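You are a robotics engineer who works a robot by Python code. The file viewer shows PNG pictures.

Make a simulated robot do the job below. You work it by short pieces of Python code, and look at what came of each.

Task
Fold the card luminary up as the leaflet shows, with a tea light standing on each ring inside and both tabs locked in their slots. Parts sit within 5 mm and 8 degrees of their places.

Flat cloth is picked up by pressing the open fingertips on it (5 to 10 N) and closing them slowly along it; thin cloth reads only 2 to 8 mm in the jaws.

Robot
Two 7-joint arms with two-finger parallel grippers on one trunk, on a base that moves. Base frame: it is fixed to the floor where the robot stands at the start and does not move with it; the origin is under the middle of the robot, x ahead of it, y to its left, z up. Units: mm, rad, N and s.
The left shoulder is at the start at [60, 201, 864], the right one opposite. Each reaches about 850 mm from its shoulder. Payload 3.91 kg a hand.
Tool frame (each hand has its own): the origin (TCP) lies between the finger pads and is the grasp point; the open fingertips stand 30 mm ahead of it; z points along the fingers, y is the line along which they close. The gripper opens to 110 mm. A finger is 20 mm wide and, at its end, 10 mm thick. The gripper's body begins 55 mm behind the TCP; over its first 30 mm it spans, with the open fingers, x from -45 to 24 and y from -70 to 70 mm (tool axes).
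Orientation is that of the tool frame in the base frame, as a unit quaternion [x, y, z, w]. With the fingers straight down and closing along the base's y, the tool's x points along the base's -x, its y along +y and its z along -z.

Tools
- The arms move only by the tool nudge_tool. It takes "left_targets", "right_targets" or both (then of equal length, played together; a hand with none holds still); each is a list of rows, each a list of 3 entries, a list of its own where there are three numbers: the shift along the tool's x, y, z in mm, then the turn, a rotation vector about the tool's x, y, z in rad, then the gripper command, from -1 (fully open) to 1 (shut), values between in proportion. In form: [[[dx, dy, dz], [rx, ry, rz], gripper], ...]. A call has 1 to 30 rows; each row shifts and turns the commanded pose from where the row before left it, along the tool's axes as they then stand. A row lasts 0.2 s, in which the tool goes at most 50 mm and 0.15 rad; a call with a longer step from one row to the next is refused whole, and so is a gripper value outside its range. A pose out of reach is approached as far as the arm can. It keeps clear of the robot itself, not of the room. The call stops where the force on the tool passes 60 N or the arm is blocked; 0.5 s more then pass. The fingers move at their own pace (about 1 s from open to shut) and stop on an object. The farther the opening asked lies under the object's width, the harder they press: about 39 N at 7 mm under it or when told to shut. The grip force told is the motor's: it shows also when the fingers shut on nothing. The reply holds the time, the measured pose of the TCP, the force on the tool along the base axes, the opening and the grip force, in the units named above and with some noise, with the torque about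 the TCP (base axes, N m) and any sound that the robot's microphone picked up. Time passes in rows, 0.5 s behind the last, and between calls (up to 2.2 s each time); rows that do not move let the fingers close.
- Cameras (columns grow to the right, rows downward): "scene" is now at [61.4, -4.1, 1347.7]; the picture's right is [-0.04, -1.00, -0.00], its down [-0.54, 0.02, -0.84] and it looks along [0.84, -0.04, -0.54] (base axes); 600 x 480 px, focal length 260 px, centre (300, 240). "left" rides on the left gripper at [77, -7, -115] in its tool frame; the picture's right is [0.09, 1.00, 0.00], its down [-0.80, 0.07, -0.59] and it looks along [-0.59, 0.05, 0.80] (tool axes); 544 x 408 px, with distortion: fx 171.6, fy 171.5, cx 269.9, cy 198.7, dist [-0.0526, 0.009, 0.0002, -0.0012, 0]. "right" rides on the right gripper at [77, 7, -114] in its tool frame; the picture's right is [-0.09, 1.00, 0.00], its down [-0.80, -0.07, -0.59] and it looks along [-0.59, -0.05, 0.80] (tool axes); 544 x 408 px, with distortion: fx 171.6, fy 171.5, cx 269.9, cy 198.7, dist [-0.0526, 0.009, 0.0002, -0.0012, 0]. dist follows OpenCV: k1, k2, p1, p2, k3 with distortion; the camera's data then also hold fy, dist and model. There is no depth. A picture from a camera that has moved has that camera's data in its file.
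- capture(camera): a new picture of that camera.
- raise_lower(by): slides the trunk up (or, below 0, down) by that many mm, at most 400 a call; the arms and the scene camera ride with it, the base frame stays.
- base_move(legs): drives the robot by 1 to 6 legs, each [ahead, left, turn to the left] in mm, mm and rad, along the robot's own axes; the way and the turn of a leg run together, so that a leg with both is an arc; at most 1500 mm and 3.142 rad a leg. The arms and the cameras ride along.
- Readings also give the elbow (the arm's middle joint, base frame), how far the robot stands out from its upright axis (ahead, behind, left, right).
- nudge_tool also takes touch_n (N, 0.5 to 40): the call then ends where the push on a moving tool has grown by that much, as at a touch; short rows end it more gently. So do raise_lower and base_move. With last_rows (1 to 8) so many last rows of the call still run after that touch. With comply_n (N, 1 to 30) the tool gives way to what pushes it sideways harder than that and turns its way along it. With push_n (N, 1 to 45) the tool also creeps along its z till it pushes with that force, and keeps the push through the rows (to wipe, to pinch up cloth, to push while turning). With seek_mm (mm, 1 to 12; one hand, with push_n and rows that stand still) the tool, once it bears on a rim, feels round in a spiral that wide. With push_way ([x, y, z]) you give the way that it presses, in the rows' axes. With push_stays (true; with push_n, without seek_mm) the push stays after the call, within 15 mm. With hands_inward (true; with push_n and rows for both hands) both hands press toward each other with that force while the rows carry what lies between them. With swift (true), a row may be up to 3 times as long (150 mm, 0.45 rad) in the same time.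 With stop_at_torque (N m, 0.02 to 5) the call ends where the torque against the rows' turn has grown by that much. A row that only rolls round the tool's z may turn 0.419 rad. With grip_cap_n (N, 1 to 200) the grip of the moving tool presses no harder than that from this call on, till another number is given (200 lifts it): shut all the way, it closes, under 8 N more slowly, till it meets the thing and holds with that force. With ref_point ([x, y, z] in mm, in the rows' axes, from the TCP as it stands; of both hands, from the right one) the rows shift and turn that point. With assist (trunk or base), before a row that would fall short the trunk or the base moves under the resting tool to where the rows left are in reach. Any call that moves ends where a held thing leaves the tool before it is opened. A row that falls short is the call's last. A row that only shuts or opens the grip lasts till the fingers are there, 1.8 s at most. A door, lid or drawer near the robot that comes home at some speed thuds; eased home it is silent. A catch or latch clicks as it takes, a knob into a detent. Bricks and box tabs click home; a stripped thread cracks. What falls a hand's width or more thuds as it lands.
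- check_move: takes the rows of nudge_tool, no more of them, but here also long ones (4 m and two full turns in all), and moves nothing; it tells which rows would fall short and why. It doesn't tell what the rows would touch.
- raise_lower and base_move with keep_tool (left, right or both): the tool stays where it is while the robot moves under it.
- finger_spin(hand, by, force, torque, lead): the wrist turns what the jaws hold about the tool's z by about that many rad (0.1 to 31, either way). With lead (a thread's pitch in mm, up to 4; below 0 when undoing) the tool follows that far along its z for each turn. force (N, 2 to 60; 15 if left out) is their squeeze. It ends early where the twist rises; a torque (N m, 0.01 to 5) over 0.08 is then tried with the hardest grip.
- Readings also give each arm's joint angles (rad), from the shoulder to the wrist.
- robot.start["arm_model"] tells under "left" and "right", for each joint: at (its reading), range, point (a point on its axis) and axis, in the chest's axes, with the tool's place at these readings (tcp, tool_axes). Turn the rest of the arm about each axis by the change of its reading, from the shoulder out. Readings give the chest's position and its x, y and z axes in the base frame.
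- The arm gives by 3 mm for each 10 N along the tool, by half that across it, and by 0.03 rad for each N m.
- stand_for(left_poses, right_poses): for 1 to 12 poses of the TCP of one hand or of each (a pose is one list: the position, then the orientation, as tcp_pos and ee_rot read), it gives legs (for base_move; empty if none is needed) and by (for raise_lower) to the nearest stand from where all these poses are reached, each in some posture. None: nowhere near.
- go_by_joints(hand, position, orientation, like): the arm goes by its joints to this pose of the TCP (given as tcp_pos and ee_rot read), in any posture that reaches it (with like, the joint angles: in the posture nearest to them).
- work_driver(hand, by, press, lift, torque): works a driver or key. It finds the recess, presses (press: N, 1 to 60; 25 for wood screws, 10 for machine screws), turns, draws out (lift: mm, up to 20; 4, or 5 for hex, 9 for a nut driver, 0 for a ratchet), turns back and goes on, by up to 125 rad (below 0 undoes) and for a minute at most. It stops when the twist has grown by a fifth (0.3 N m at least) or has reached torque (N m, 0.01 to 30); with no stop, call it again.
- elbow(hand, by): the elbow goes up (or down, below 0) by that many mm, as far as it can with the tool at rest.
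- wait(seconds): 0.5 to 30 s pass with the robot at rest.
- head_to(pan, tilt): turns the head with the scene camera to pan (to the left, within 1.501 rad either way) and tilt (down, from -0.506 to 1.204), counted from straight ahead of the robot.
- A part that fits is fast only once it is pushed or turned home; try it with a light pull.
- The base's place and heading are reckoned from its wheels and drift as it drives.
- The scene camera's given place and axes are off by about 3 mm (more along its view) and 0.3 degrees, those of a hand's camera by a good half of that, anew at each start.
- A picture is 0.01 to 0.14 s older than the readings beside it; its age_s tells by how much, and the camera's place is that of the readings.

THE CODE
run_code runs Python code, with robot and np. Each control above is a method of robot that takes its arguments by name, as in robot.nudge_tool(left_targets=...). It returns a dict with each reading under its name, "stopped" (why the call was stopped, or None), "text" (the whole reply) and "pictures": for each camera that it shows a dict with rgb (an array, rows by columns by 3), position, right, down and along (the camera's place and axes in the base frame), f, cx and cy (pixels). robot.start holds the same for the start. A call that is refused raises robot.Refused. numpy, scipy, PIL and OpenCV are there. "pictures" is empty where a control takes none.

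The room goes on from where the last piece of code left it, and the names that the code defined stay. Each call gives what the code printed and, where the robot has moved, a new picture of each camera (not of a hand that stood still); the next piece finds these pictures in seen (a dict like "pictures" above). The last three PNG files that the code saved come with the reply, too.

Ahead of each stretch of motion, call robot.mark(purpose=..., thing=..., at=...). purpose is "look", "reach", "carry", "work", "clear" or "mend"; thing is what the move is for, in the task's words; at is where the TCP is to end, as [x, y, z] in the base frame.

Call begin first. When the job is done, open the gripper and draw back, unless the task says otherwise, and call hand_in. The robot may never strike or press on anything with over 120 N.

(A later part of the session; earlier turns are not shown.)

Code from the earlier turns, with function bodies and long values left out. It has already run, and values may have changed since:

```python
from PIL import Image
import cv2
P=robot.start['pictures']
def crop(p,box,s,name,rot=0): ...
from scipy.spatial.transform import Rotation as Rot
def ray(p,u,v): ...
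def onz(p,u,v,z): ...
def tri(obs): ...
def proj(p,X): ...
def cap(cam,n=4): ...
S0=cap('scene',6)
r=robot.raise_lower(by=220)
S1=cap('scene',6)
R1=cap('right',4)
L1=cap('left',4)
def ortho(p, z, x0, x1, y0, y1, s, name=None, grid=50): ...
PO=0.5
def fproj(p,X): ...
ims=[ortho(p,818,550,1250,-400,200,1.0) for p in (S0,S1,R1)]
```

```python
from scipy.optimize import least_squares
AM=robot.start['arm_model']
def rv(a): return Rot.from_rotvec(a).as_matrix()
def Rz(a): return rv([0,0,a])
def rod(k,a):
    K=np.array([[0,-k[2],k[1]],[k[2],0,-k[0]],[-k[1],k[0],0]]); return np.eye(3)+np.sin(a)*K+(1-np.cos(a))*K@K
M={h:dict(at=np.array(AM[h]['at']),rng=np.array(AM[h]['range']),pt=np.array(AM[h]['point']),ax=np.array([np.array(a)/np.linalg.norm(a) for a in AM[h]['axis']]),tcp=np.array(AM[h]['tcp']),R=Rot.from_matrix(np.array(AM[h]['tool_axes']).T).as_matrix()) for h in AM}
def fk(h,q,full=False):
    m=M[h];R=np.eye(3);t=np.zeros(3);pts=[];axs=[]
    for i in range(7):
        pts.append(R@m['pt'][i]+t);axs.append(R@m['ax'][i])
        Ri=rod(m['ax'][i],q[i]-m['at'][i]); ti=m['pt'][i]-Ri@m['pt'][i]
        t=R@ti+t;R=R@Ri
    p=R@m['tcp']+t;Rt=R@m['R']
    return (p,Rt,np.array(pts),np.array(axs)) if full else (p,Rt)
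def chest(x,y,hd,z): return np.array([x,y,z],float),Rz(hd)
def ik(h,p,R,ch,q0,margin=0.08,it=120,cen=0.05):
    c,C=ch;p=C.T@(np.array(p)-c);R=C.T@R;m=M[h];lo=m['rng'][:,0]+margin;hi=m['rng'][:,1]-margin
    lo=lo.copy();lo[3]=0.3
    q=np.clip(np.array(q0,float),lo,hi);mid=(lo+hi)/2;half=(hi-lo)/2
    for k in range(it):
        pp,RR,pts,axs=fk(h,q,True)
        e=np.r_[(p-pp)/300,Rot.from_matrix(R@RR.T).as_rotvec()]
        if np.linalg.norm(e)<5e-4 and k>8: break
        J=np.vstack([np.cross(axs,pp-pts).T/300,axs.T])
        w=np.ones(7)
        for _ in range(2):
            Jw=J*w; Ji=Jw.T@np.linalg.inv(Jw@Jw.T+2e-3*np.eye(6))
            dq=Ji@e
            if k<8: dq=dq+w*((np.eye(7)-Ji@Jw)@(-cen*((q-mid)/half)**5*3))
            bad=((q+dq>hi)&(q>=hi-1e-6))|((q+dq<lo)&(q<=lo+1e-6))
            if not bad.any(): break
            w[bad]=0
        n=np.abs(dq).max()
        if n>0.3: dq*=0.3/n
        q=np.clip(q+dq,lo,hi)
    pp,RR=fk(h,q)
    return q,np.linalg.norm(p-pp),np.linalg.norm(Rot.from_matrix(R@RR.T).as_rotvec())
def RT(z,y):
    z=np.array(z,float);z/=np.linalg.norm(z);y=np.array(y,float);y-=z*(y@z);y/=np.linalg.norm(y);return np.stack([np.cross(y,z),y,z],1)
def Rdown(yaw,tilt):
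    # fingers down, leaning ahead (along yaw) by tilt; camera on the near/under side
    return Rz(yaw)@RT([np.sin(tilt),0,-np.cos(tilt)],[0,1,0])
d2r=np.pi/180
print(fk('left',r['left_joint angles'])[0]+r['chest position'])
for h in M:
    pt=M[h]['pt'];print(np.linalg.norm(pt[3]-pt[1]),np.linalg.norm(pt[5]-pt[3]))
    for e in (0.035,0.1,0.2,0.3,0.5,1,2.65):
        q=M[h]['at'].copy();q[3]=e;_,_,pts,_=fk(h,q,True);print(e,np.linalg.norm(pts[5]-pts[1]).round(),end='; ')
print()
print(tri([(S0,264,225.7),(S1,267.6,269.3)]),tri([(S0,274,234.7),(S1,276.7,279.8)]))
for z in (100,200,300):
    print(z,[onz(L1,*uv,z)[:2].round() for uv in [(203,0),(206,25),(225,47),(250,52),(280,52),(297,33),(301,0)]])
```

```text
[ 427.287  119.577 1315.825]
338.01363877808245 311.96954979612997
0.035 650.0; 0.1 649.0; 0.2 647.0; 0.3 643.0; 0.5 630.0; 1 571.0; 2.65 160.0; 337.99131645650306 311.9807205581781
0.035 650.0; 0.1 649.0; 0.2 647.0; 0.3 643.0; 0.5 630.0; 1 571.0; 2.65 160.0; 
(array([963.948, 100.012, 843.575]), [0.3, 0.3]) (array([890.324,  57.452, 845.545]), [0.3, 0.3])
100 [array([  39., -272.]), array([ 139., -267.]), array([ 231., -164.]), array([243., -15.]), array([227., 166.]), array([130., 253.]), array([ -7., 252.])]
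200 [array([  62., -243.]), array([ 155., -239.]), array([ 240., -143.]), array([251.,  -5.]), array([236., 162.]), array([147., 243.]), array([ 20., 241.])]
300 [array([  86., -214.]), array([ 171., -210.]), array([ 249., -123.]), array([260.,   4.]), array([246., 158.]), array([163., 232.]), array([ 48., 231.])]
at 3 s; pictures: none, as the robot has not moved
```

```python
import time
ZT=821.
def cardT(o,hd): return np.array(o,float),Rz(hd)
def panel(C,a1,a2,L=120.):
    o,R=C
    R1=R@rv([0,-a1,0]); ridge=o+R1@[L,0,0]; return ridge,R@rv([0,-(a1+a2),0])
def grip_in_panel(d,ins,yaw,opt):
    z=np.array([np.sin(yaw),np.cos(yaw),0]); R=RT(z,[0,0,opt])
    return np.array([d,-90+ins,0])-30*z,R
def foldposes(C,g,n=8):
    out=[]
    for a1,a2 in [(a,0) for a in np.linspace(0,120,n+1)]+[(120,a) for a in np.linspace(0,120,n+1)[1:]]:
        p,R=panel(C,a1*d2r,a2*d2r); out.append((p+R@g[0],R@g[1]))
    return out
C=cardT([914,-215,ZT],-10.4*d2r)
rng=np.random.default_rng(0)
def marg(h,q): 
    m=np.minimum(q-M[h]['rng'][:,0],M[h]['rng'][:,1]-q); return m
def track(h,poses,ch,q0):
    qs=[];w=0
    for p,R in poses:
        q0,e,a=ik(h,p,R,ch,q0,it=40);qs.append(q0);w=max(w,e,a*300)
        if w>5: break
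    return np.array(qs),w
t0=time.time()
for st in [(315,-400,10,1000),(330,-450,20,1000),(380,-550,35,1000)]:
  ch=chest(st[0],st[1],st[2]*d2r,st[3])
  for yaw in (0,20):
    for opt in (1,-1):
        ps=foldposes(C,grip_in_panel(70,18,yaw*d2r,opt))
        for q0 in ([0,1.2,0,1,1.5,1,0],[0,1.2,0,1,-1.5,1,0],[0,1.2,0,1,1.5,-1,0],[0,1.2,0,1,-1.5,-1,0]):
            qm,e,a=ik('right',*ps[8],ch,q0)
            if e>2 or a>.02: continue
            qa,wa=track('right',ps[8::-1],ch,qm);qb,wb=track('right',ps[8:],ch,qm)
            if max(wa,wb)<3: print(st,yaw,opt,qa[-1].round(2),qm.round(2),qb[-1].round(2))
print(time.time()-t0)
```

```text
(315, -400, 10, 1000) 20 1 [ 0.27  1.45  0.25  0.85 -1.63 -0.86  2.22] [ 0.81  1.55  1.26  1.74 -2.7  -0.53  0.4 ] [ 0.27  0.95  0.36  1.75 -1.98 -0.68 -1.97]
(315, -400, 10, 1000) 20 1 [ 0.21  1.44  0.12  0.85 -1.5  -0.92  2.22] [ 0.14  0.97  0.17  1.74 -1.54 -1.35 -0.18] [ 0.06  0.92  0.08  1.75 -1.78 -0.87 -2.05]
(315, -400, 10, 1000) 20 -1 [0.29 1.46 0.32 0.85 1.45 0.83 2.22] [ 0.19  0.98  0.24  1.74  1.57  1.31 -0.18] [ 0.36  0.99  0.48  1.75  1.05  0.61 -1.91]
(315, -400, 10, 1000) 20 -1 [0.38 1.5  0.55 0.85 1.2  0.73 2.26] [0.83 1.6  1.31 1.74 0.31 0.51 0.51] [ 0.72  1.33  1.09  1.75 -0.29  0.39 -0.87]
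(330, -450, 20, 1000) 0 1 [ 0.33  1.48  0.02  0.59 -1.75 -1.22  2.52] [ 0.94  1.36  1.36  2.07 -2.78  0.08  0.62] [ 1.03  1.66  1.17  1.97 -2.3  -0.03 -2.32]
(330, -450, 20, 1000) 0 1 [ 0.23  1.5  -0.31  0.59 -1.43 -1.32  2.52] [-0.88  1.19 -1.22  2.07 -0.72 -1.85  0.24] [-0.29  1.11 -0.49  1.97 -0.98 -1.57 -2.46]
(330, -450, 20, 1000) 0 1 [ 0.29  1.49 -0.09  0.59 -1.64 -1.25  2.52] [ 0.09  0.66  0.11  2.07 -1.19 -1.02 -0.33] [-0.05  1.03 -0.21  1.97 -1.11 -1.36 -2.58]
(330, -450, 20, 1000) 0 -1 [0.35 1.49 0.12 0.59 1.29 1.19 2.53] [ 0.15  0.66  0.19  2.07  1.94  0.98 -0.34] [ 0.08  1.02 -0.05  1.97  1.97  1.25 -2.63]
(330, -450, 20, 1000) 0 -1 [0.45 1.51 0.46 0.59 0.94 1.09 2.58] [ 0.93  1.34  1.34  2.07  0.04 -0.08  0.96] [ 0.96  1.5   1.04  1.97 -1.62 -0.21  0.24]
(330, -450, 20, 1000) 20 1 [ 0.51  1.36  0.48  1.1  -1.59 -0.72  1.95] [ 0.96  1.62  1.35  1.88 -2.78 -0.34  0.39] [ 0.56  0.98  0.64  1.89 -1.93 -0.43 -2.11]
(330, -450, 20, 1000) 20 1 [ 0.4   1.32  0.26  1.1  -1.41 -0.84  1.96] [ 0.22  0.9   0.18  1.88 -1.42 -1.34 -0.33] [ 0.15  0.85  0.1   1.89 -1.58 -0.8  -2.23]
(330, -450, 20, 1000) 20 -1 [0.51 1.35 0.47 1.1  1.55 0.73 1.95] [ 0.28  0.91  0.25  1.88  1.69  1.28 -0.34] [ 0.42  0.91  0.45  1.89  1.38  0.57 -2.19]
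(330, -450, 20, 1000) 20 -1 [0.65 1.46 0.81 1.1  1.2  0.54 2.01] [ 0.99  1.75  1.45  1.88 -0.12  0.33  0.8 ] [ 0.86  1.32  1.14  1.89 -0.62  0.23 -0.54]
(380, -550, 35, 1000) 0 1 [ 0.31  1.24 -0.26  1.13 -1.28 -1.27  2.16] [-0.94  1.05 -1.12  2.23 -0.56 -1.64  0.1 ] [-0.59  1.28 -0.75  2.13 -0.49 -1.79 -2.31]
(380, -550, 35, 1000) 0 1 [ 0.52  1.23  0.14  1.13 -1.59 -1.06  2.12] [ 0.09  0.62  0.17  2.23 -0.77 -1.04 -0.64] [-0.32  1.11 -0.45  2.13 -0.68 -1.61 -2.58]
(380, -550, 35, 1000) 0 -1 [0.61 1.25 0.32 1.13 1.41 0.96 2.13] [ 0.15  0.63  0.23  2.23  2.37  1.02 -0.67] [-0.17  1.05 -0.28  2.12  2.39  1.51 -2.7 ]
(380, -550, 35, 1000) 0 -1 [0.83 1.39 0.81 1.13 0.88 0.71 2.29] [ 0.85  1.09  1.15  2.23 -0.41 -0.56  1.58] [ 0.43  1.08  0.37  2.13 -0.91 -1.08  0.05]
(380, -550, 35, 1000) 20 1 [ 0.97  1.5   1.04  1.44 -1.39 -0.37  1.23] [ 1.08  1.83  1.45  2.06 -2.76  0.01  0.16] [ 0.98  1.44  1.24  2.08 -2.29  0.3  -2.06]
(380, -550, 35, 1000) 20 1 [ 0.7   1.24  0.51  1.44 -1.15 -0.76  1.46] [ 0.27  0.87  0.22  2.06 -1.15 -1.33 -0.62] [-0.06  0.8  -0.14  2.08 -1.08 -0.93 -2.48]
(380, -550, 35, 1000) 20 -1 [0.84 1.34 0.77 1.44 1.88 0.59 1.35] [ 0.34  0.88  0.31  2.06  1.97  1.27 -0.64] [ 0.07  0.79  0.01  2.08  2.05  0.84 -2.54]
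(380, -550, 35, 1000) 20 -1 [1.08 1.82 1.45 1.44 0.6  0.01 1.99] [ 1.08  1.81  1.44  2.06 -0.98 -0.02  1.53] [ 0.6   0.94  0.66  2.08 -1.02 -0.43  0.21]
1.7595500946044922
at 3 s; pictures: none, as the robot has not moved
```

```python
qL=np.array(r['left_joint angles']);qR=np.array(r['right_joint angles'])
def holdpose(C,u=-60,ins=10,tilt=42,lean=15,side=1):
    o,R=C
    z=rv([0,-lean*d2r,0])@np.array([0,-np.sin(tilt*d2r),-np.cos(tilt*d2r)])
    y=np.cross([0,0,1],z)*side
    Rt=R@RT(z,y); tip=o+R@[u,90-ins,7]
    return tip-30*Rt[:,2],Rt
for st in [(320,-430,15,1083),(335,-460,20,1083),(335,-460,20,1020),(345,-490,22,1050)]:
    ch=chest(st[0],st[1],st[2]*d2r,st[3]);print(st,'corner',(ch[1].T@([594,-336,0]-ch[0]))[:2])
    for n,p,R in [('t1',[964,100,850],Rdown(28*d2r,35*d2r)),('t1',[964,100,850],Rdown(28*d2r,30*d2r)),('t2',[890,57,850],Rdown(28*d2r,20*d2r)),('r1',[864,-160,850],Rdown(10*d2r,30*d2r)),('r2',[846,-248,850],Rdown(0,20*d2r)),('hold',*holdpose(C)),('hold-',*holdpose(C,side=-1))]:
        q,e,a=ik('left',p,R,ch,qL);print('  ',n,q.round(2),round(e,1),round(a,3))
    for n,p,R in [('sw',[920,-250,856],Rdown(91*d2r,20*d2r)),('sw',[920,-230,856],Rdown(45*d2r,0*d2r))]:
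        q,e,a=ik('right',p,R,ch,qR);print('  ',n,q.round(2),round(e,1),round(a,3))
    for yaw in (10,20):
      for opt,q0 in ((1,[0,1.2,0,1,-1.5,-1,0]),(-1,[0,1.2,0,1,1.5,1,0])):
        ps=foldposes(C,grip_in_panel(70,18,yaw*d2r,opt))
        qm,e,a=ik('right',*ps[8],ch,q0)
        qa,wa=track('right',ps[8::-1],ch,qm);qb,wb=track('right',ps[8:],ch,qm)
        print('  ',yaw,opt,qa[-1].round(2),qm.round(2),qb[-1].round(2),round(wa,1),round(wb,1))
```

```text
(320, -430, 15, 1083) corner [288.993  19.881]
   t1 [ 0.18  1.24 -0.11  0.78 -0.45  0.47  0.27] 0.0 0.0
   t1 [ 0.19  1.28 -0.08  0.66 -0.4   0.63  0.19] 0.0 0.0
   t2 [ 0.14  1.07 -0.13  1.06 -0.39  0.62  0.26] 0.0 0.0
   r1 [-0.38  1.01 -0.38  1.64 -0.76  0.08  0.81] 0.0 0.0
   r2 [-0.38  1.02 -0.14  1.6  -0.66  0.35  0.6 ] 0.0 0.0
   hold [ 0.38  1.27  0.39  0.83 -0.    1.27 -1.93] 0.0 0.0
   hold- [ 0.2   1.25 -0.08  0.83  0.46  1.31  1.02] 0.0 0.0
   sw [-0.07  1.28  0.36  0.99 -0.49  0.87 -0.86] 0.0 0.0
   sw [-0.31  1.46  0.17  0.6  -0.53  1.26  0.03] 0.0 0.0
   10 1 [ 0.28  1.74 -0.05  0.39 -1.59 -1.13  2.45] [ 0.18  1.05  0.12  1.83 -1.42 -1.24 -0.4 ] [ 0.15  1.18  0.02  1.75 -1.43 -1.03 -2.52] 0.1 0.0
   10 -1 [0.32 1.74 0.17 0.39 1.33 1.08 2.46] [ 0.25  1.05  0.19  1.83  1.69  1.18 -0.41] [ 0.4   1.22  0.33  1.75  1.53  0.78 -2.53] 0.0 0.0
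   20 1 [ 0.31  1.61  0.13  0.73 -1.47 -0.95  2.12] [ 0.22  1.16  0.14  1.7  -1.54 -1.38 -0.36] [ 0.16  1.11  0.08  1.73 -1.64 -0.84 -2.31] 0.0 0.0
   20 -1 [0.38 1.62 0.33 0.73 1.47 0.87 2.12] [ 0.28  1.17  0.22  1.7   1.56  1.33 -0.36] [ 0.48  1.2   0.5   1.73  1.14  0.52 -2.18] 0.0 0.0
(335, -460, 20, 1083) corner [285.791  27.939]
   t1 [ 0.17  1.32 -0.04  0.63 -0.44  0.55  0.16] 0.0 0.0
   t1 [ 0.17  1.38 -0.03  0.47 -0.39  0.73  0.1 ] 0.0 0.0
   t2 [ 0.12  1.13 -0.09  0.95 -0.39  0.68  0.19] 0.0 0.0
   r1 [-0.35  1.02 -0.32  1.61 -0.73  0.1   0.69] 0.0 0.0
   r2 [-0.37  1.02 -0.11  1.59 -0.65  0.36  0.51] 0.0 0.0
   hold [ 0.32  1.35  0.41  0.69 -0.04  1.38 -1.95] 0.0 0.0
   hold- [ 0.17  1.32 -0.06  0.7   0.42  1.41  1.04] 0.0 0.0
   sw [-0.04  1.22  0.33  1.08 -0.49  0.81 -0.78] 0.0 0.0
   sw [-0.28  1.4   0.15  0.7  -0.52  1.21  0.11] 0.0 0.0
   10 1 [ 0.35  1.6   0.04  0.68 -1.56 -1.08  2.25] [ 0.22  1.03  0.13  1.91 -1.33 -1.24 -0.5 ] [ 0.1   1.17 -0.07  1.83 -1.27 -1.12 -2.6 ] 0.0 0.0
   10 -1 [0.41 1.61 0.24 0.68 1.38 1.01 2.25] [ 0.28  1.04  0.21  1.91  1.78  1.18 -0.52] [ 0.31  1.18  0.18  1.83  1.75  0.91 -2.66] 0.0 0.0
   20 1 [ 0.4   1.53  0.22  0.91 -1.42 -0.91  1.94] [ 0.26  1.14  0.16  1.78 -1.47 -1.37 -0.46] [ 0.18  1.09  0.08  1.81 -1.5  -0.83 -2.43] 0.0 0.0
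   20 -1 [0.49 1.56 0.41 0.91 1.54 0.81 1.93] [ 0.32  1.15  0.23  1.78  1.63  1.31 -0.47] [ 0.51  1.17  0.49  1.81  1.38  0.5  -2.4 ] 0.0 0.0
(335, -460, 20, 1020) corner [285.791  27.939]
   t1 [ 0.13  1.21 -0.04  0.66 -0.42  0.63  0.15] 0.0 0.0
   t1 [ 0.13  1.27 -0.03  0.5  -0.37  0.81  0.09] 0.0 0.0
   t2 [ 0.09  1.03 -0.09  0.96 -0.37  0.78  0.17] 0.0 0.0
   r1 [-0.32  0.86 -0.21  1.62 -0.7   0.26  0.6 ] 0.0 0.0
   r2 [-0.37  0.89 -0.05  1.59 -0.61  0.5   0.45] 0.0 0.0
   hold [ 0.29  1.23  0.4   0.75  0.01  1.43 -1.89] 0.1 0.0
   hold- [ 0.13  1.2  -0.07  0.75  0.43  1.46  1.09] 0.0 0.0
   sw [-0.08  1.11  0.34  1.09 -0.45  0.91 -0.78] 0.0 0.0
   sw [-0.31  1.3   0.17  0.7  -0.5   1.32  0.1 ] 0.0 0.0
   10 1 [ 0.33  1.42  0.07  0.87 -1.55 -1.04  2.23] [ 0.17  0.85  0.15  1.98 -1.29 -1.19 -0.4 ] [ 0.03  0.99 -0.07  1.93 -1.27 -1.08 -2.51] 0.0 0.0
   10 -1 [0.41 1.43 0.27 0.87 1.4  0.95 2.24] [ 0.23  0.86  0.23  1.98  1.83  1.14 -0.41] [ 0.21  0.99  0.15  1.93  1.8   0.92 -2.56] 0.0 0.0
   20 1 [ 0.4   1.37  0.27  1.08 -1.4  -0.85  1.92] [ 0.22  0.97  0.18  1.86 -1.41 -1.34 -0.38] [ 0.13  0.91  0.09  1.88 -1.52 -0.8  -2.3 ] 0.0 0.0
   20 -1 [0.5  1.41 0.48 1.08 1.56 0.73 1.91] [ 0.28  0.98  0.26  1.86  1.69  1.28 -0.39] [ 0.41  0.97  0.45  1.88  1.44  0.55 -2.28] 0.0 0.0
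(345, -490, 22, 1050) corner [288.558  49.509]
   t1 [ 0.17  1.32 -0.    0.52 -0.39  0.66  0.06] 0.0 0.0
   t1 [ 0.16  1.41  0.    0.3  -0.36  0.86 -0.  ] 0.3 0.001
   t2 [ 0.13  1.11 -0.07  0.87 -0.36  0.78  0.11] 0.0 0.0
   r1 [-0.27  0.92 -0.21  1.61 -0.68  0.19  0.53] 0.0 0.0
   r2 [-0.33  0.94 -0.06  1.6  -0.62  0.42  0.4 ] 0.0 0.0
   hold [ 0.29  1.33  0.39  0.61 -0.02  1.49 -1.95] 0.0 0.0
   hold- [ 0.16  1.31 -0.06  0.61  0.41  1.52  1.06] 0.0 0.0
   sw [-0.08  1.17  0.33  1.08 -0.48  0.85 -0.72] 0.0 0.0
   sw [-0.31  1.37  0.16  0.66 -0.5   1.29  0.14] 0.0 0.0
   10 1 [ 0.35  1.48  0.11  0.87 -1.53 -1.01  2.15] [ 0.17  0.95  0.17  1.96 -1.22 -1.2  -0.52] [-0.06  1.1  -0.16  1.9  -1.14 -1.17 -2.57] 0.0 0.0
   10 -1 [0.43 1.49 0.31 0.87 1.42 0.92 2.16] [ 0.23  0.96  0.25  1.96  1.89  1.14 -0.54] [ 0.12  1.09  0.05  1.9   1.93  1.01 -2.64] 0.0 0.0
   20 1 [ 0.42  1.44  0.3   1.06 -1.36 -0.84  1.83] [ 0.22  1.07  0.19  1.84 -1.37 -1.33 -0.48] [ 0.07  1.    0.03  1.87 -1.37 -0.84 -2.42] 0.0 0.0
   20 -1 [0.52 1.48 0.51 1.06 1.6  0.72 1.81] [ 0.28  1.08  0.27  1.84  1.73  1.27 -0.49] [ 0.35  1.05  0.38  1.87  1.63  0.58 -2.47] 0.0 0.0
at 3 s; pictures: none, as the robot has not moved
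```

```python
th=20*d2r
d=Rz(-th/2)[:2,:2]@np.array([328-2,-455+3])/(np.sin(th/2)/(th/2))
robot.mark(purpose="reach",thing="card luminary",at=[920,-230,870])
r=robot.base_move(legs=[[float(d[0]),float(d[1]),th]])
print(r['text'])
S2=cap('scene',6);R2=cap('right',4);L2=cap('left',4)
ims=[ortho(p,821,550,1250,-400,200,1.0) for p in (S2,L2,R2)]
Image.fromarray(np.hstack(ims)).save('a.png')
crop(S2,(160,260,380,400),6,'b.png')
```

```text
t: 6.6
left_tcp_pos: [689.2, -188.1, 1313.4]
left_ee_rot: [-0.182, 0.983, 0.0, -0.001]
left_force: [0.4, -0.3, -0.2]
left_ft_torque: [0.0, -0.01, -0.05]
left_opening: 110.0
left_grip_force: 0.0
left_joint angles: [-0.51, 0.386, 0.07, 0.962, -0.346, 1.97, 0.469]
left_elbow: [400.3, -159.0, 1400.9]
right_tcp_pos: [775.6, -492.2, 1327.4]
right_ee_rot: [-0.18, 0.984, 0.0, -0.001]
right_force: [0.2, -0.5, 0.9]
right_ft_torque: [-0.02, 0.03, -0.01]
right_opening: 109.8
right_grip_force: 0.0
right_joint angles: [-0.311, 0.236, 0.188, 1.044, -0.387, 2.011, 0.356]
right_elbow: [560.0, -678.3, 1401.1]
trunk travel left (down, up): [-528.0, 62.0]
robot x, y, heading: [330.4, -453.4, 0.37]
stands out: [481.0, 287.0, 328.0, 368.0]
chest position: [333.1, -454.1, 1083.2]
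chest axes: [[0.9343, 0.3565, -0.0017], [-0.3565, 0.9343, 0.0004], [0.0018, 0.0003, 1.0]]
head pan, tilt: [-0.044, 0.565]
at 7 s; pictures: scene, right, left, a.png, b.png
```

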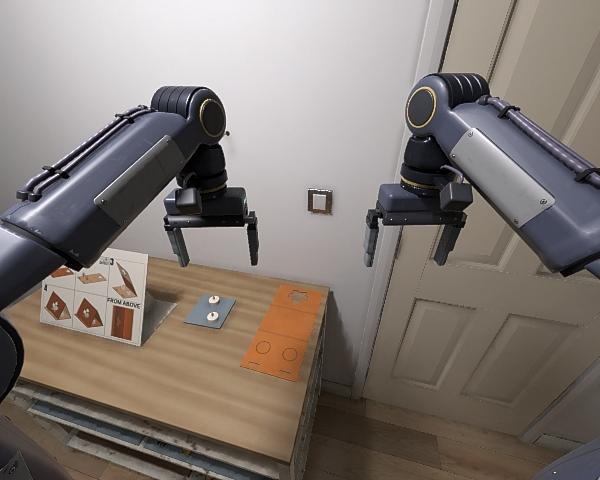

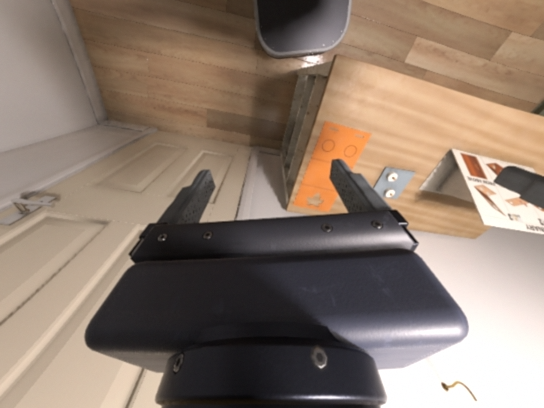

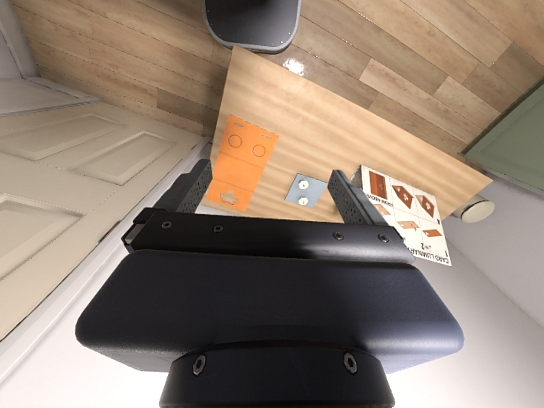

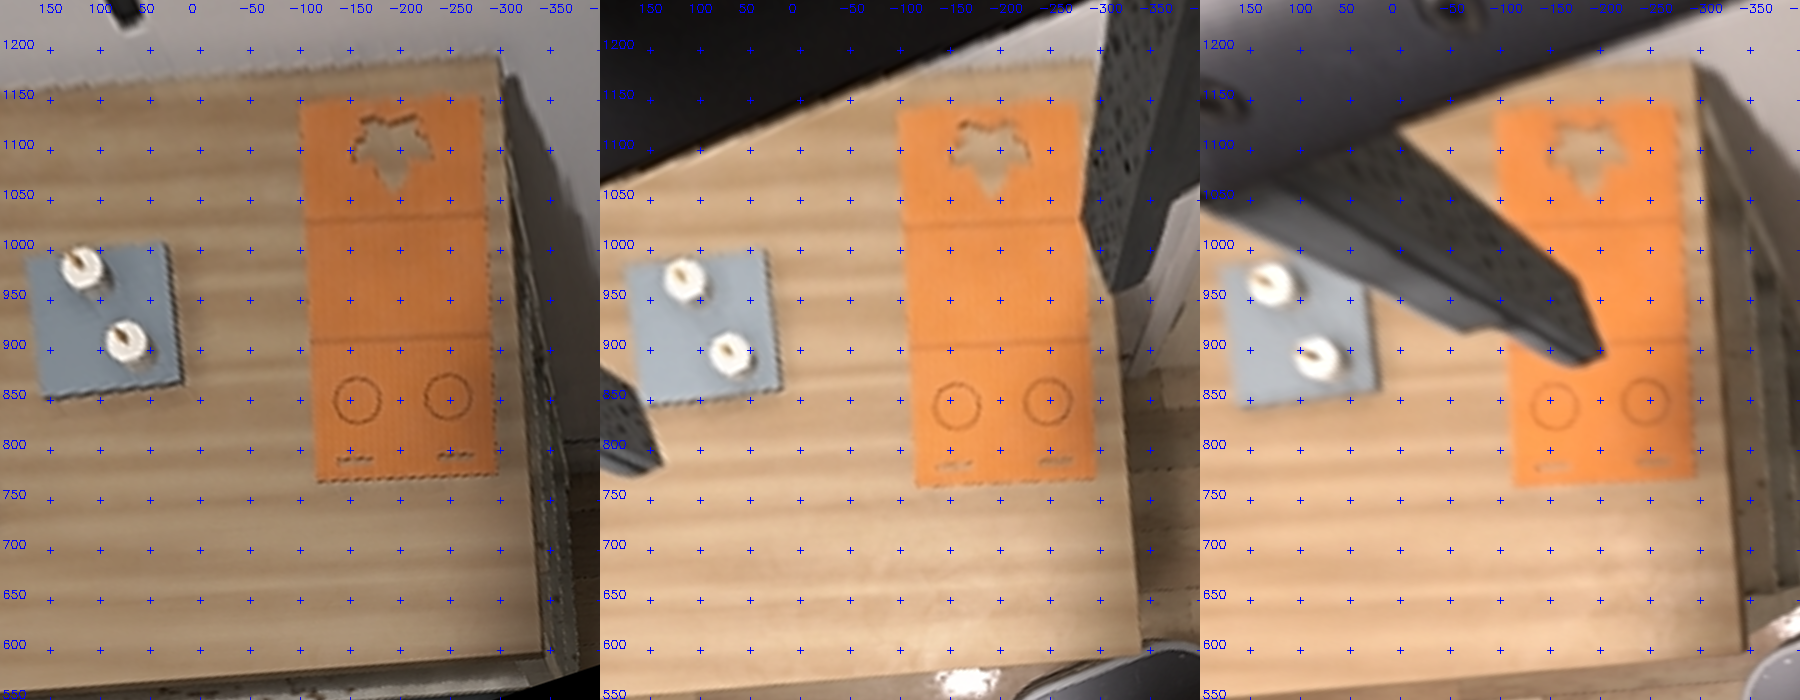

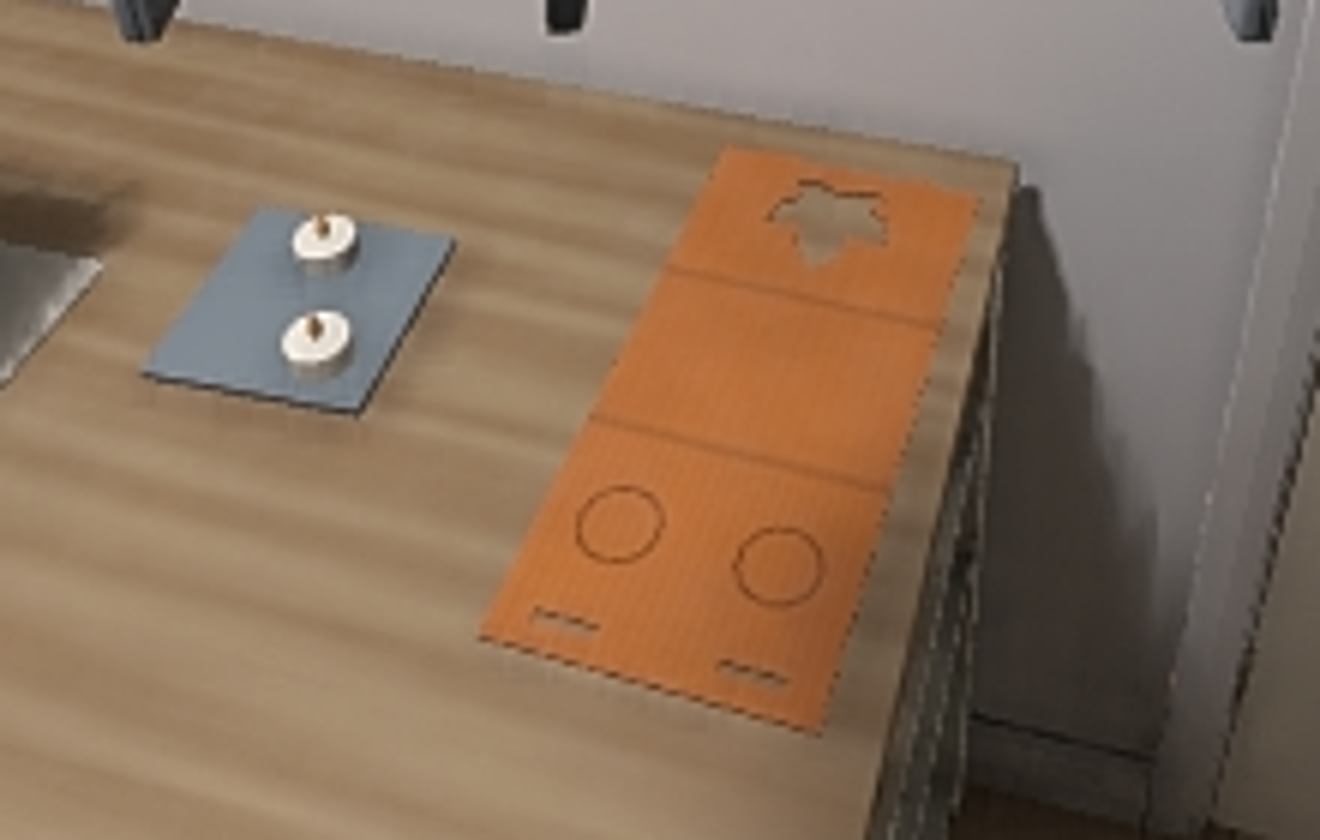

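```python
c=robot.capture(camera='left');print(c.keys())
for cam in ('left','right','scene'):
    A=np.array([np.r_[p['position'],p['along']*100] for p in [robot.capture(camera=cam)['pictures'][cam] for i in range(8)]])
    print(cam,A.mean(0),A.std(0))
for h in ('left','right'):
    Rm=Rot.from_quat(r[h+'_ee_rot']).as_matrix();p={'left':L2,'right':R2}[h]
    print(Rm.T@(p['position']-r[h+'_tcp_pos']),Rm.T@p['right'],Rm.T@p['down'],Rm.T@p['along'])
    Rm=Rot.from_quat(robot.start[h+'_ee_rot']).as_matrix();p=P[h]
    print(Rm.T@(p['position']-robot.start[h+'_tcp_pos']),Rm.T@p['right'],Rm.T@p['down'],Rm.T@p['along'])
print(r['left_ee_rot'],r['left_tcp_pos'])
crop(L2,(140,100,420,260),5,'a.png')
```

```text
dict_keys(['stopped', 'text', 'taken', 'pictures'])
left [ 619.2  -223.   1430.1    53.23   26.06  -80.54] [0. 0. 0. 0. 0. 0.]
right [ 700.1  -512.7  1442.     57.12   16.19  -80.47] [0. 0. 0. 0. 0. 0.]
scene [ 390.   -436.4  1567.6    80.02   26.67  -53.72] [0. 0. 0. 0. 0. 0.]
[  78.084   -7.483 -116.549] [ 0.088  0.996 -0.001] [-0.801  0.07  -0.594] [-0.592  0.052  0.804]
[  76.616   -8.147 -116.8  ] [ 0.087  0.996 -0.001] [-0.801  0.07  -0.595] [-0.592  0.053  0.804]
[  78.093    7.596 -114.444] [-0.086  0.996 -0.   ] [-0.801 -0.07  -0.595] [-0.593 -0.051  0.804]
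[  76.1      6.728 -114.187] [-0.088  0.996  0.003] [-0.801 -0.069 -0.594] [-0.592 -0.055  0.804]
[-0.182, 0.983, 0.0, -0.001] [689.2, -188.1, 1313.4]
at 7 s; pictures: a.png
```

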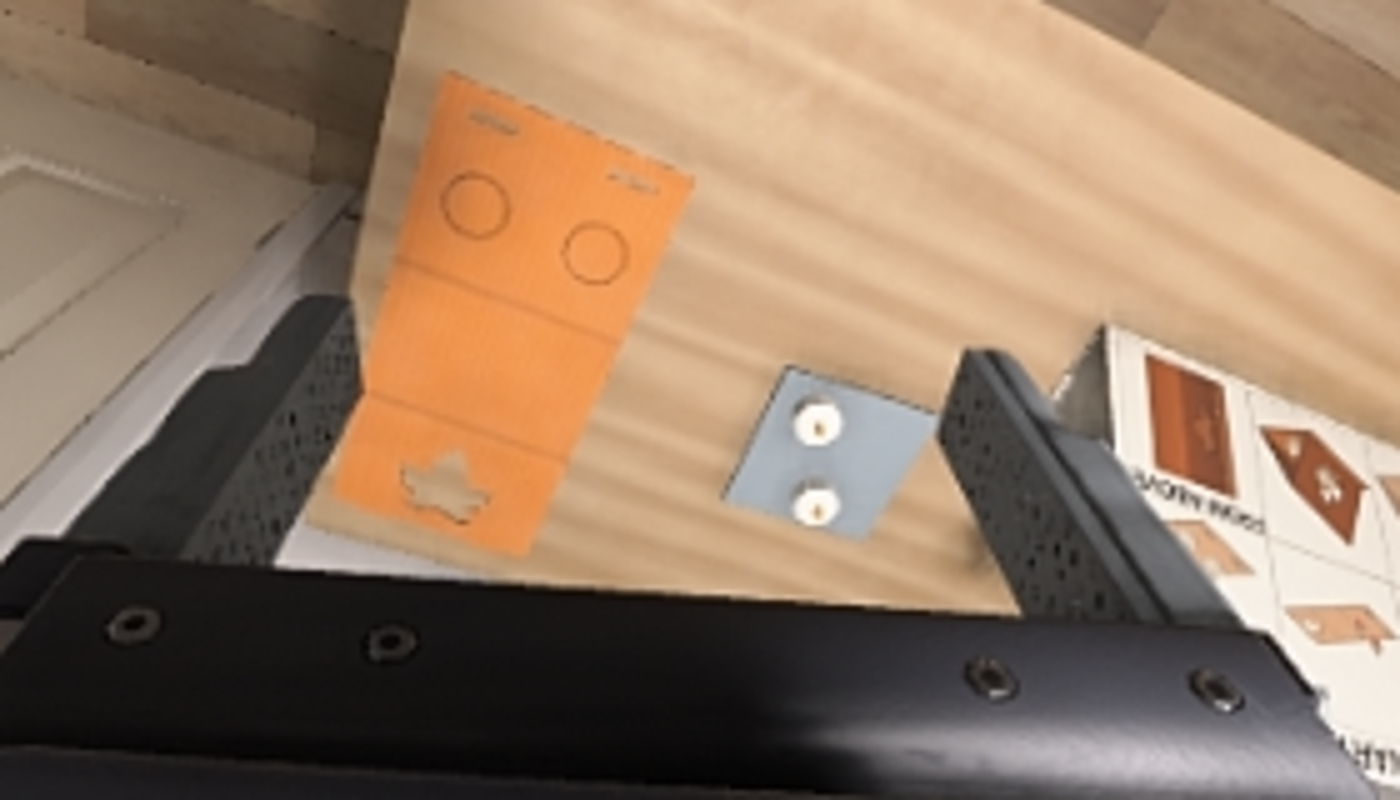

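```python
from scipy.interpolate import CubicSpline
LOG=[];OFF={'left':[],'right':[]}
def camR(p): return Rot.from_matrix(np.stack([p['right'],p['down'],p['along']],1)).as_matrix()
def note(r):
    LOG.append({k:v for k,v in r.items() if k!='pictures'})
    for h in OFF:
        if h+'_tcp_pos' not in r: continue
        p=r['pictures'].get(h) or robot.capture(camera=h)['pictures'][h]
        Rm=Rot.from_quat(r[h+'_ee_rot']).as_matrix()
        OFF[h].append((Rm.T@(p['position']-np.array(r[h+'_tcp_pos'])),Rm.T@camR(p)))
note(robot.start);note(r)
def mount(h): return np.mean([o[0] for o in OFF[h]],0),Rot.from_matrix(np.array([o[1] for o in OFF[h]])).mean().as_matrix()
def pose(h,p=None):
    p=p or robot.capture(camera=h)['pictures'][h]; t,Rc=mount(h); R=camR(p)@Rc.T; return p['position']-R@t,R
def gv(w): return float(np.clip(1-2*w/110,-1,1))
def logR(R): return Rot.from_matrix(R).as_rotvec()
def slerp(R0,R1,s): return R0@rv(s*logR(R0.T@R1))
def bez(pts,s):
    pts=[np.array(p,float) for p in pts]
    while len(pts)>1: pts=[a+(b-a)*s for a,b in zip(pts[:-1],pts[1:])]
    return pts[0]
def ease(n,ramp=0.25):
    t=(np.arange(n)+.5)/n; v=np.minimum(1,np.minimum(t,1-t)/ramp+0.15); return np.cumsum(v)/v.sum()
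def path(start,ctrl,R1,n,rs=(0,1)):
    p0,R0=start
    return [(bez([p0]+list(ctrl),s),slerp(R0,R1,np.clip((s-rs[0])/(rs[1]-rs[0]),0,1))) for s in ease(n)]
def rows(start,poses,g):
    p0,R0=start;out=[]
    gs=g if hasattr(g,'__len__') else [g]*len(poses)
    for (p,R),gg in zip(poses,gs):
        out.append([(R0.T@(p-p0)).tolist(),logR(R0.T@R).tolist(),float(gg)]);p0,R0=p,R
    return out
def mx(rw): return round(max(np.linalg.norm(x[0]) for x in rw),1),round(max(np.linalg.norm(x[1]) for x in rw),3)
def go(**k):
    global r
    r=robot.nudge_tool(**k);note(r)
    skip=('chest','head','stands','robot x','trunk')
    hs=[h for h in OFF if h+'_targets' not in k]
    print('\n'.join(l for l in r['text'].split('\n') if not l.startswith(skip) and not any(l.startswith(h) and '_force' not in l for h in hs)),'| stopped:',r['stopped'])
    return r
sL=pose('left');sR=pose('right')
RL=Rdown(28*d2r,20*d2r);RS=Rdown(60*d2r,28*d2r)
tipS=np.array([968,-208,821+40.]);pS=tipS-30*RS[:,2]
pL=np.array([868,50,935.])
rl=rows(sL,path(sL,[[840,10,1120],pL],RL,18),np.linspace(-1,gv(66),18))
rr=rows(sR,path(sR,[[930,-270,1100],pS],RS,18),np.linspace(-1,gv(80),18))
print(mx(rl),mx(rr))
c=robot.check_move(left_targets=rl,right_targets=rr);print(c['text'])
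```

```text
(np.float64(38.6), np.float64(0.025)) (np.float64(43.5), np.float64(0.057))
every row is in reach
at 7 s; pictures: scene
```

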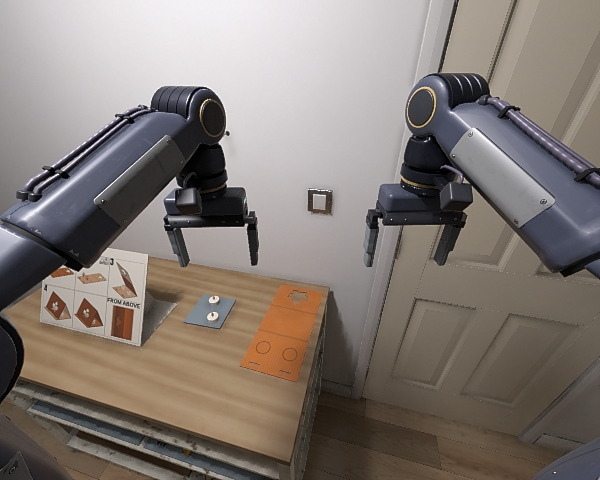

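```python
robot.mark(purpose="reach",thing="card luminary",at=pS.tolist())
go(left_targets=rl,right_targets=rr)
print(pose('left')[0]-pL,pose('right')[0]-pS,logR(RL.T@pose('left')[1]),logR(RS.T@pose('right')[1]),r['chest position'])
S3=cap('scene',6);R3=cap('right',6);L3=cap('left',6)
ims=[ortho(p,821,700,1200,-360,180,1.2) for p in (S3,L3,R3)]
Image.fromarray(np.hstack(ims)).save('a.png')
crop(R3,(0,0,544,260),3,'b.png',180);crop(L3,(0,0,544,260),3,'c.png',180)
```

```text
t: 11.3
left_tcp_pos: [868.1, 49.6, 936.8]
left_ee_rot: [-0.237, 0.956, 0.041, 0.17]
left_force: [0.0, -0.4, -0.2]
left_ft_torque: [0.03, 0.02, 0.02]
left_opening: 65.7
left_grip_force: 0.0
left_joint angles: [0.044, 0.925, -0.086, 1.094, -0.394, 0.763, 0.215]
left_elbow: [536.4, -73.4, 1273.1]
right_tcp_pos: [958.4, -222.7, 887.0]
right_ee_rot: [-0.484, 0.842, 0.119, 0.208]
right_force: [-0.6, -0.5, 0.0]
right_ft_torque: [0.03, 0.0, 0.01]
right_opening: 79.9
right_grip_force: 0.0
right_joint angles: [-0.093, 1.152, 0.257, 1.129, -0.611, 0.581, -0.124]
right_elbow: [752.1, -532.2, 1223.3]
left joints allow a turn about the tool's z of: [3.491, -3.316]
right joints allow a turn about the tool's z of: [4.014, -3.142] | stopped: None
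[-0.276  0.64   0.749] [-2.689 -1.913  0.422] [ 0.003 -0.001  0.001] [0.003 0.006 0.003] [333.2, -452.4, 1083.7]
at 11 s; pictures: scene, right, left, a.png, b.png, c.png
```

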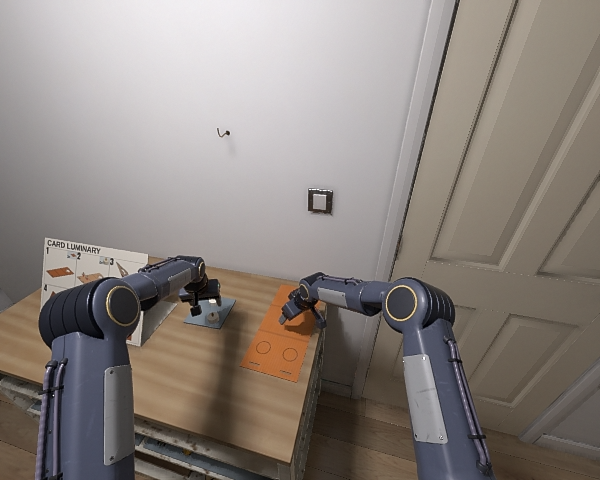

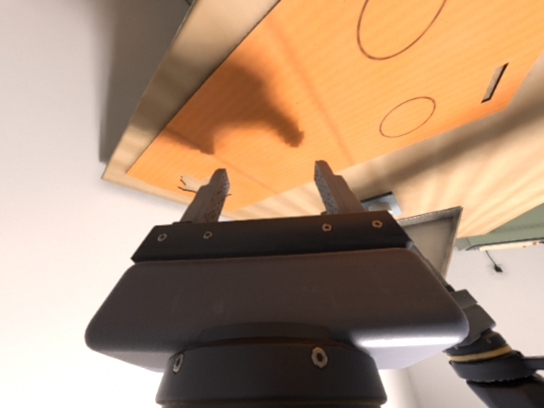

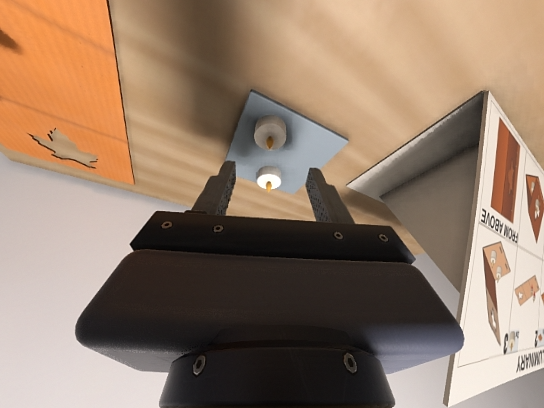

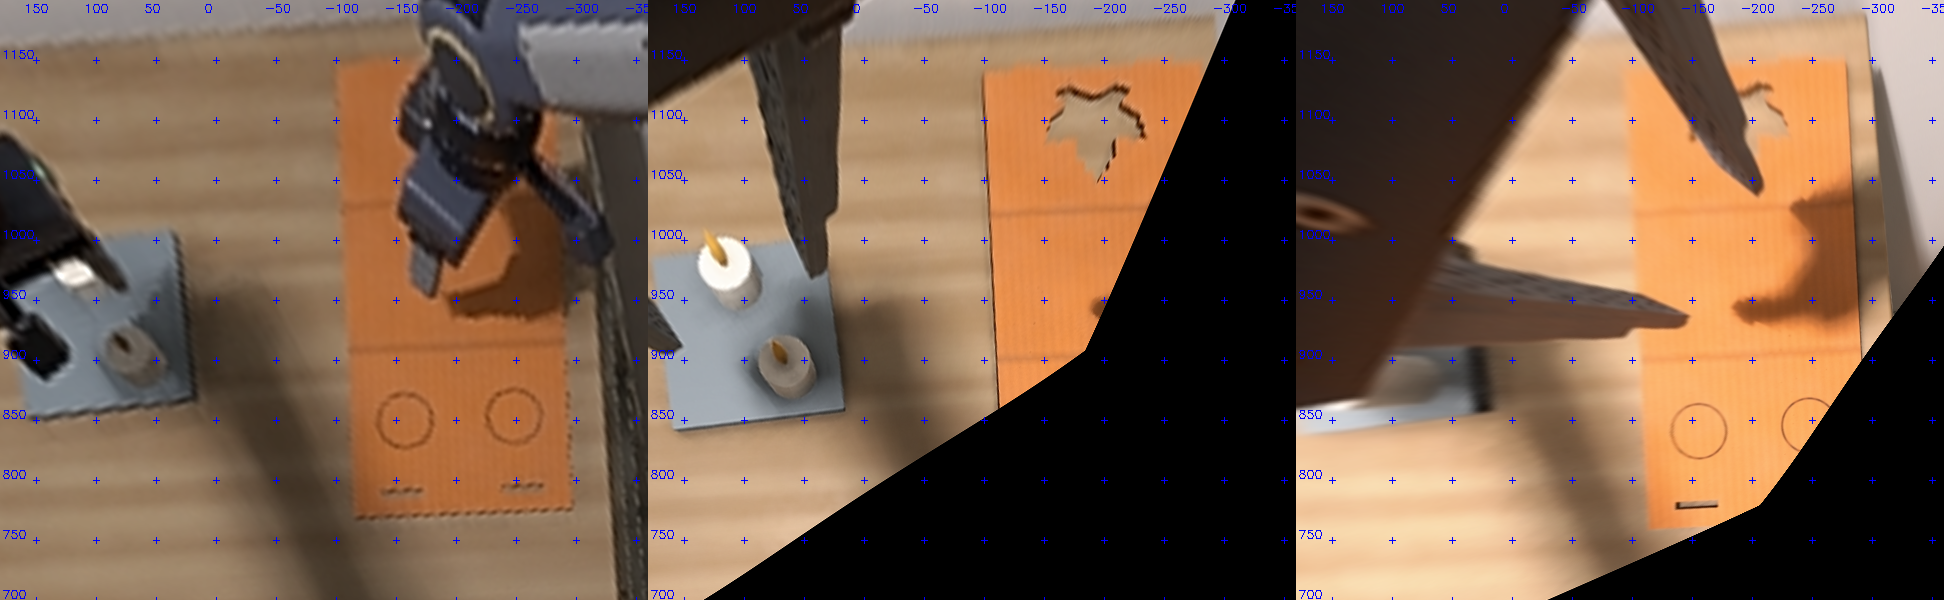

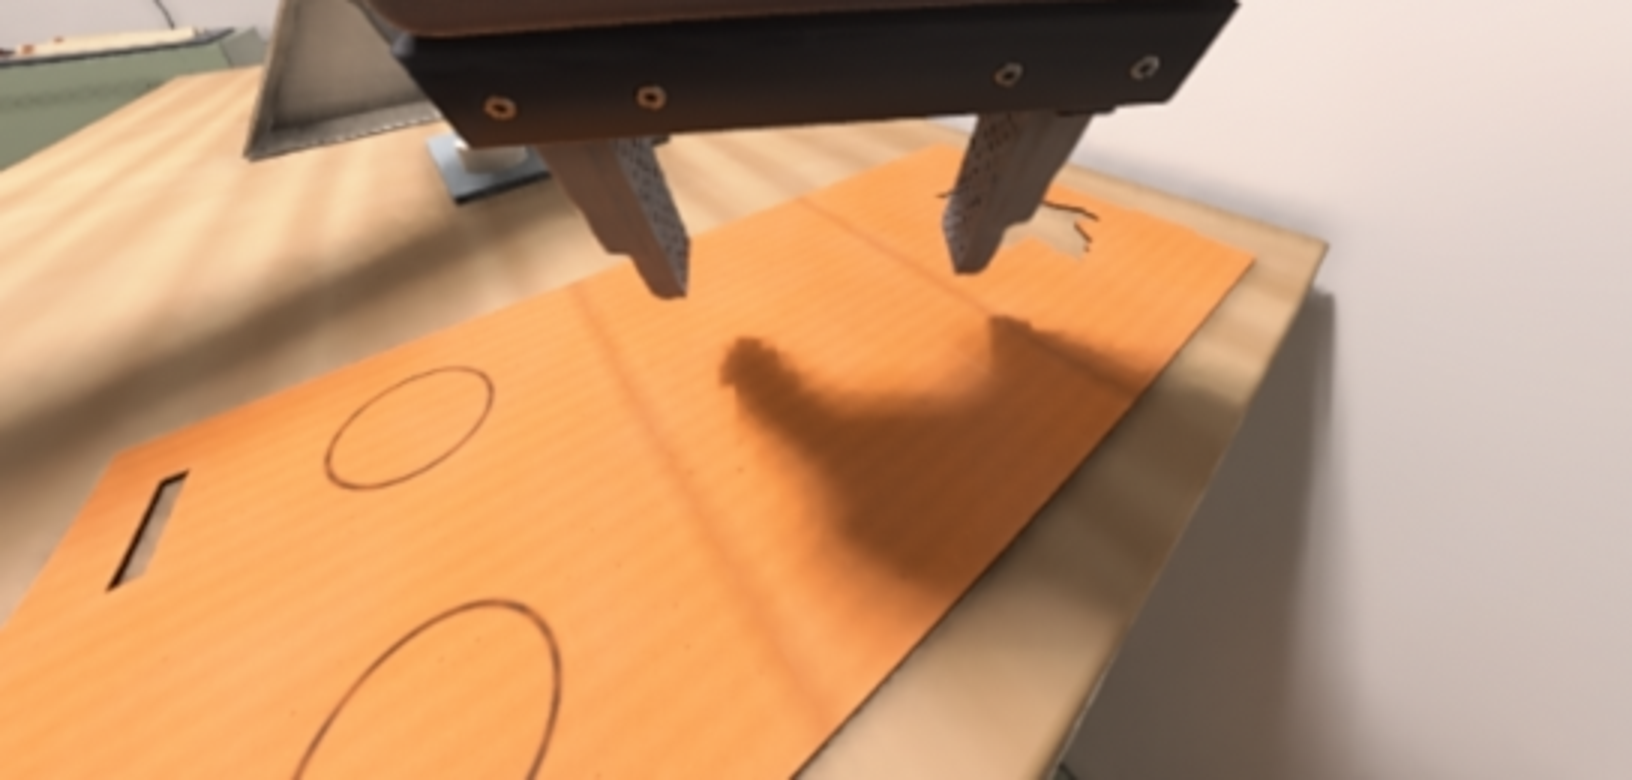

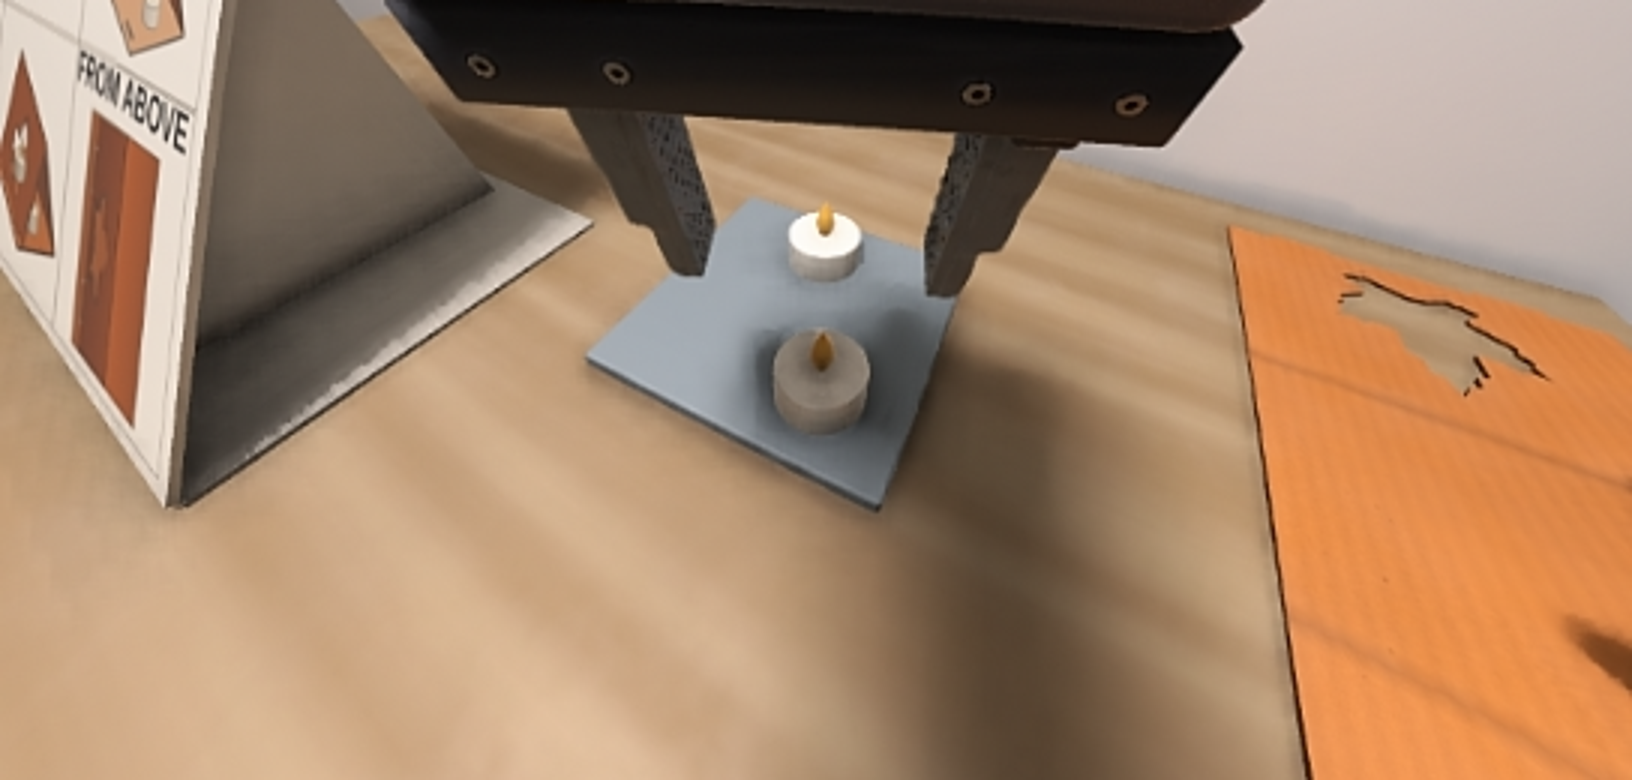

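```python
def line(start,dirn,steps,R=None):
    p,R0=start;R=R0 if R is None else R;n=len(steps)
    return [(p+np.array(dirn,float)*s,slerp(R0,R,min(1,(i+1)/3))) for i,s in enumerate(np.cumsum(steps))]
sR=pose('right')
robot.mark(purpose="reach",thing="card luminary",at=(sR[0]-[0,0,33]).tolist())
go(right_targets=rows(sR,line(sR,[0,0,-1],[5]*5+[2]+[1.1]*13,RS),gv(80)),touch_n=2.0)
p,R=pose('right');print(p,[p+R@[10,s*45,30] for s in(1,-1)],logR(RS.T@R))
R4=cap('right',6);crop(R4,(0,0,544,260),3,'b.png',180)
```

```text
t: 14.5
left_force: [-0.7, -0.1, -0.4]
left_grip_force: 0.0
right_tcp_pos: [961.2, -221.9, 854.7]
right_ee_rot: [-0.487, 0.839, 0.123, 0.211]
right_force: [-0.1, -0.3, 0.3]
right_ft_torque: [-0.03, 0.02, -0.01]
right_opening: 79.9
right_grip_force: 0.0
right_joint angles: [-0.077, 1.216, 0.246, 1.115, -0.62, 0.518, -0.14]
right_elbow: [761.1, -523.4, 1202.3]
right joints allow a turn about the tool's z of: [4.014, -3.142]
stopped in row 14 (right hand): the force on the tool changed by as much as was asked; the commanded pose now lies on the row's line, as far along as the tool got | stopped: stopped in row 14 (right hand): the force on the tool changed by as much as was asked; the commanded pose now lies on the row's line, as far along as the tool got
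[ 960.019 -221.691  855.153] [array([ 923.536, -194.675,  824.102]), array([1001.726, -239.243,  823.889])] [-0.005 -0.005 -0.004]
at 15 s; pictures: scene, right, b.png
```

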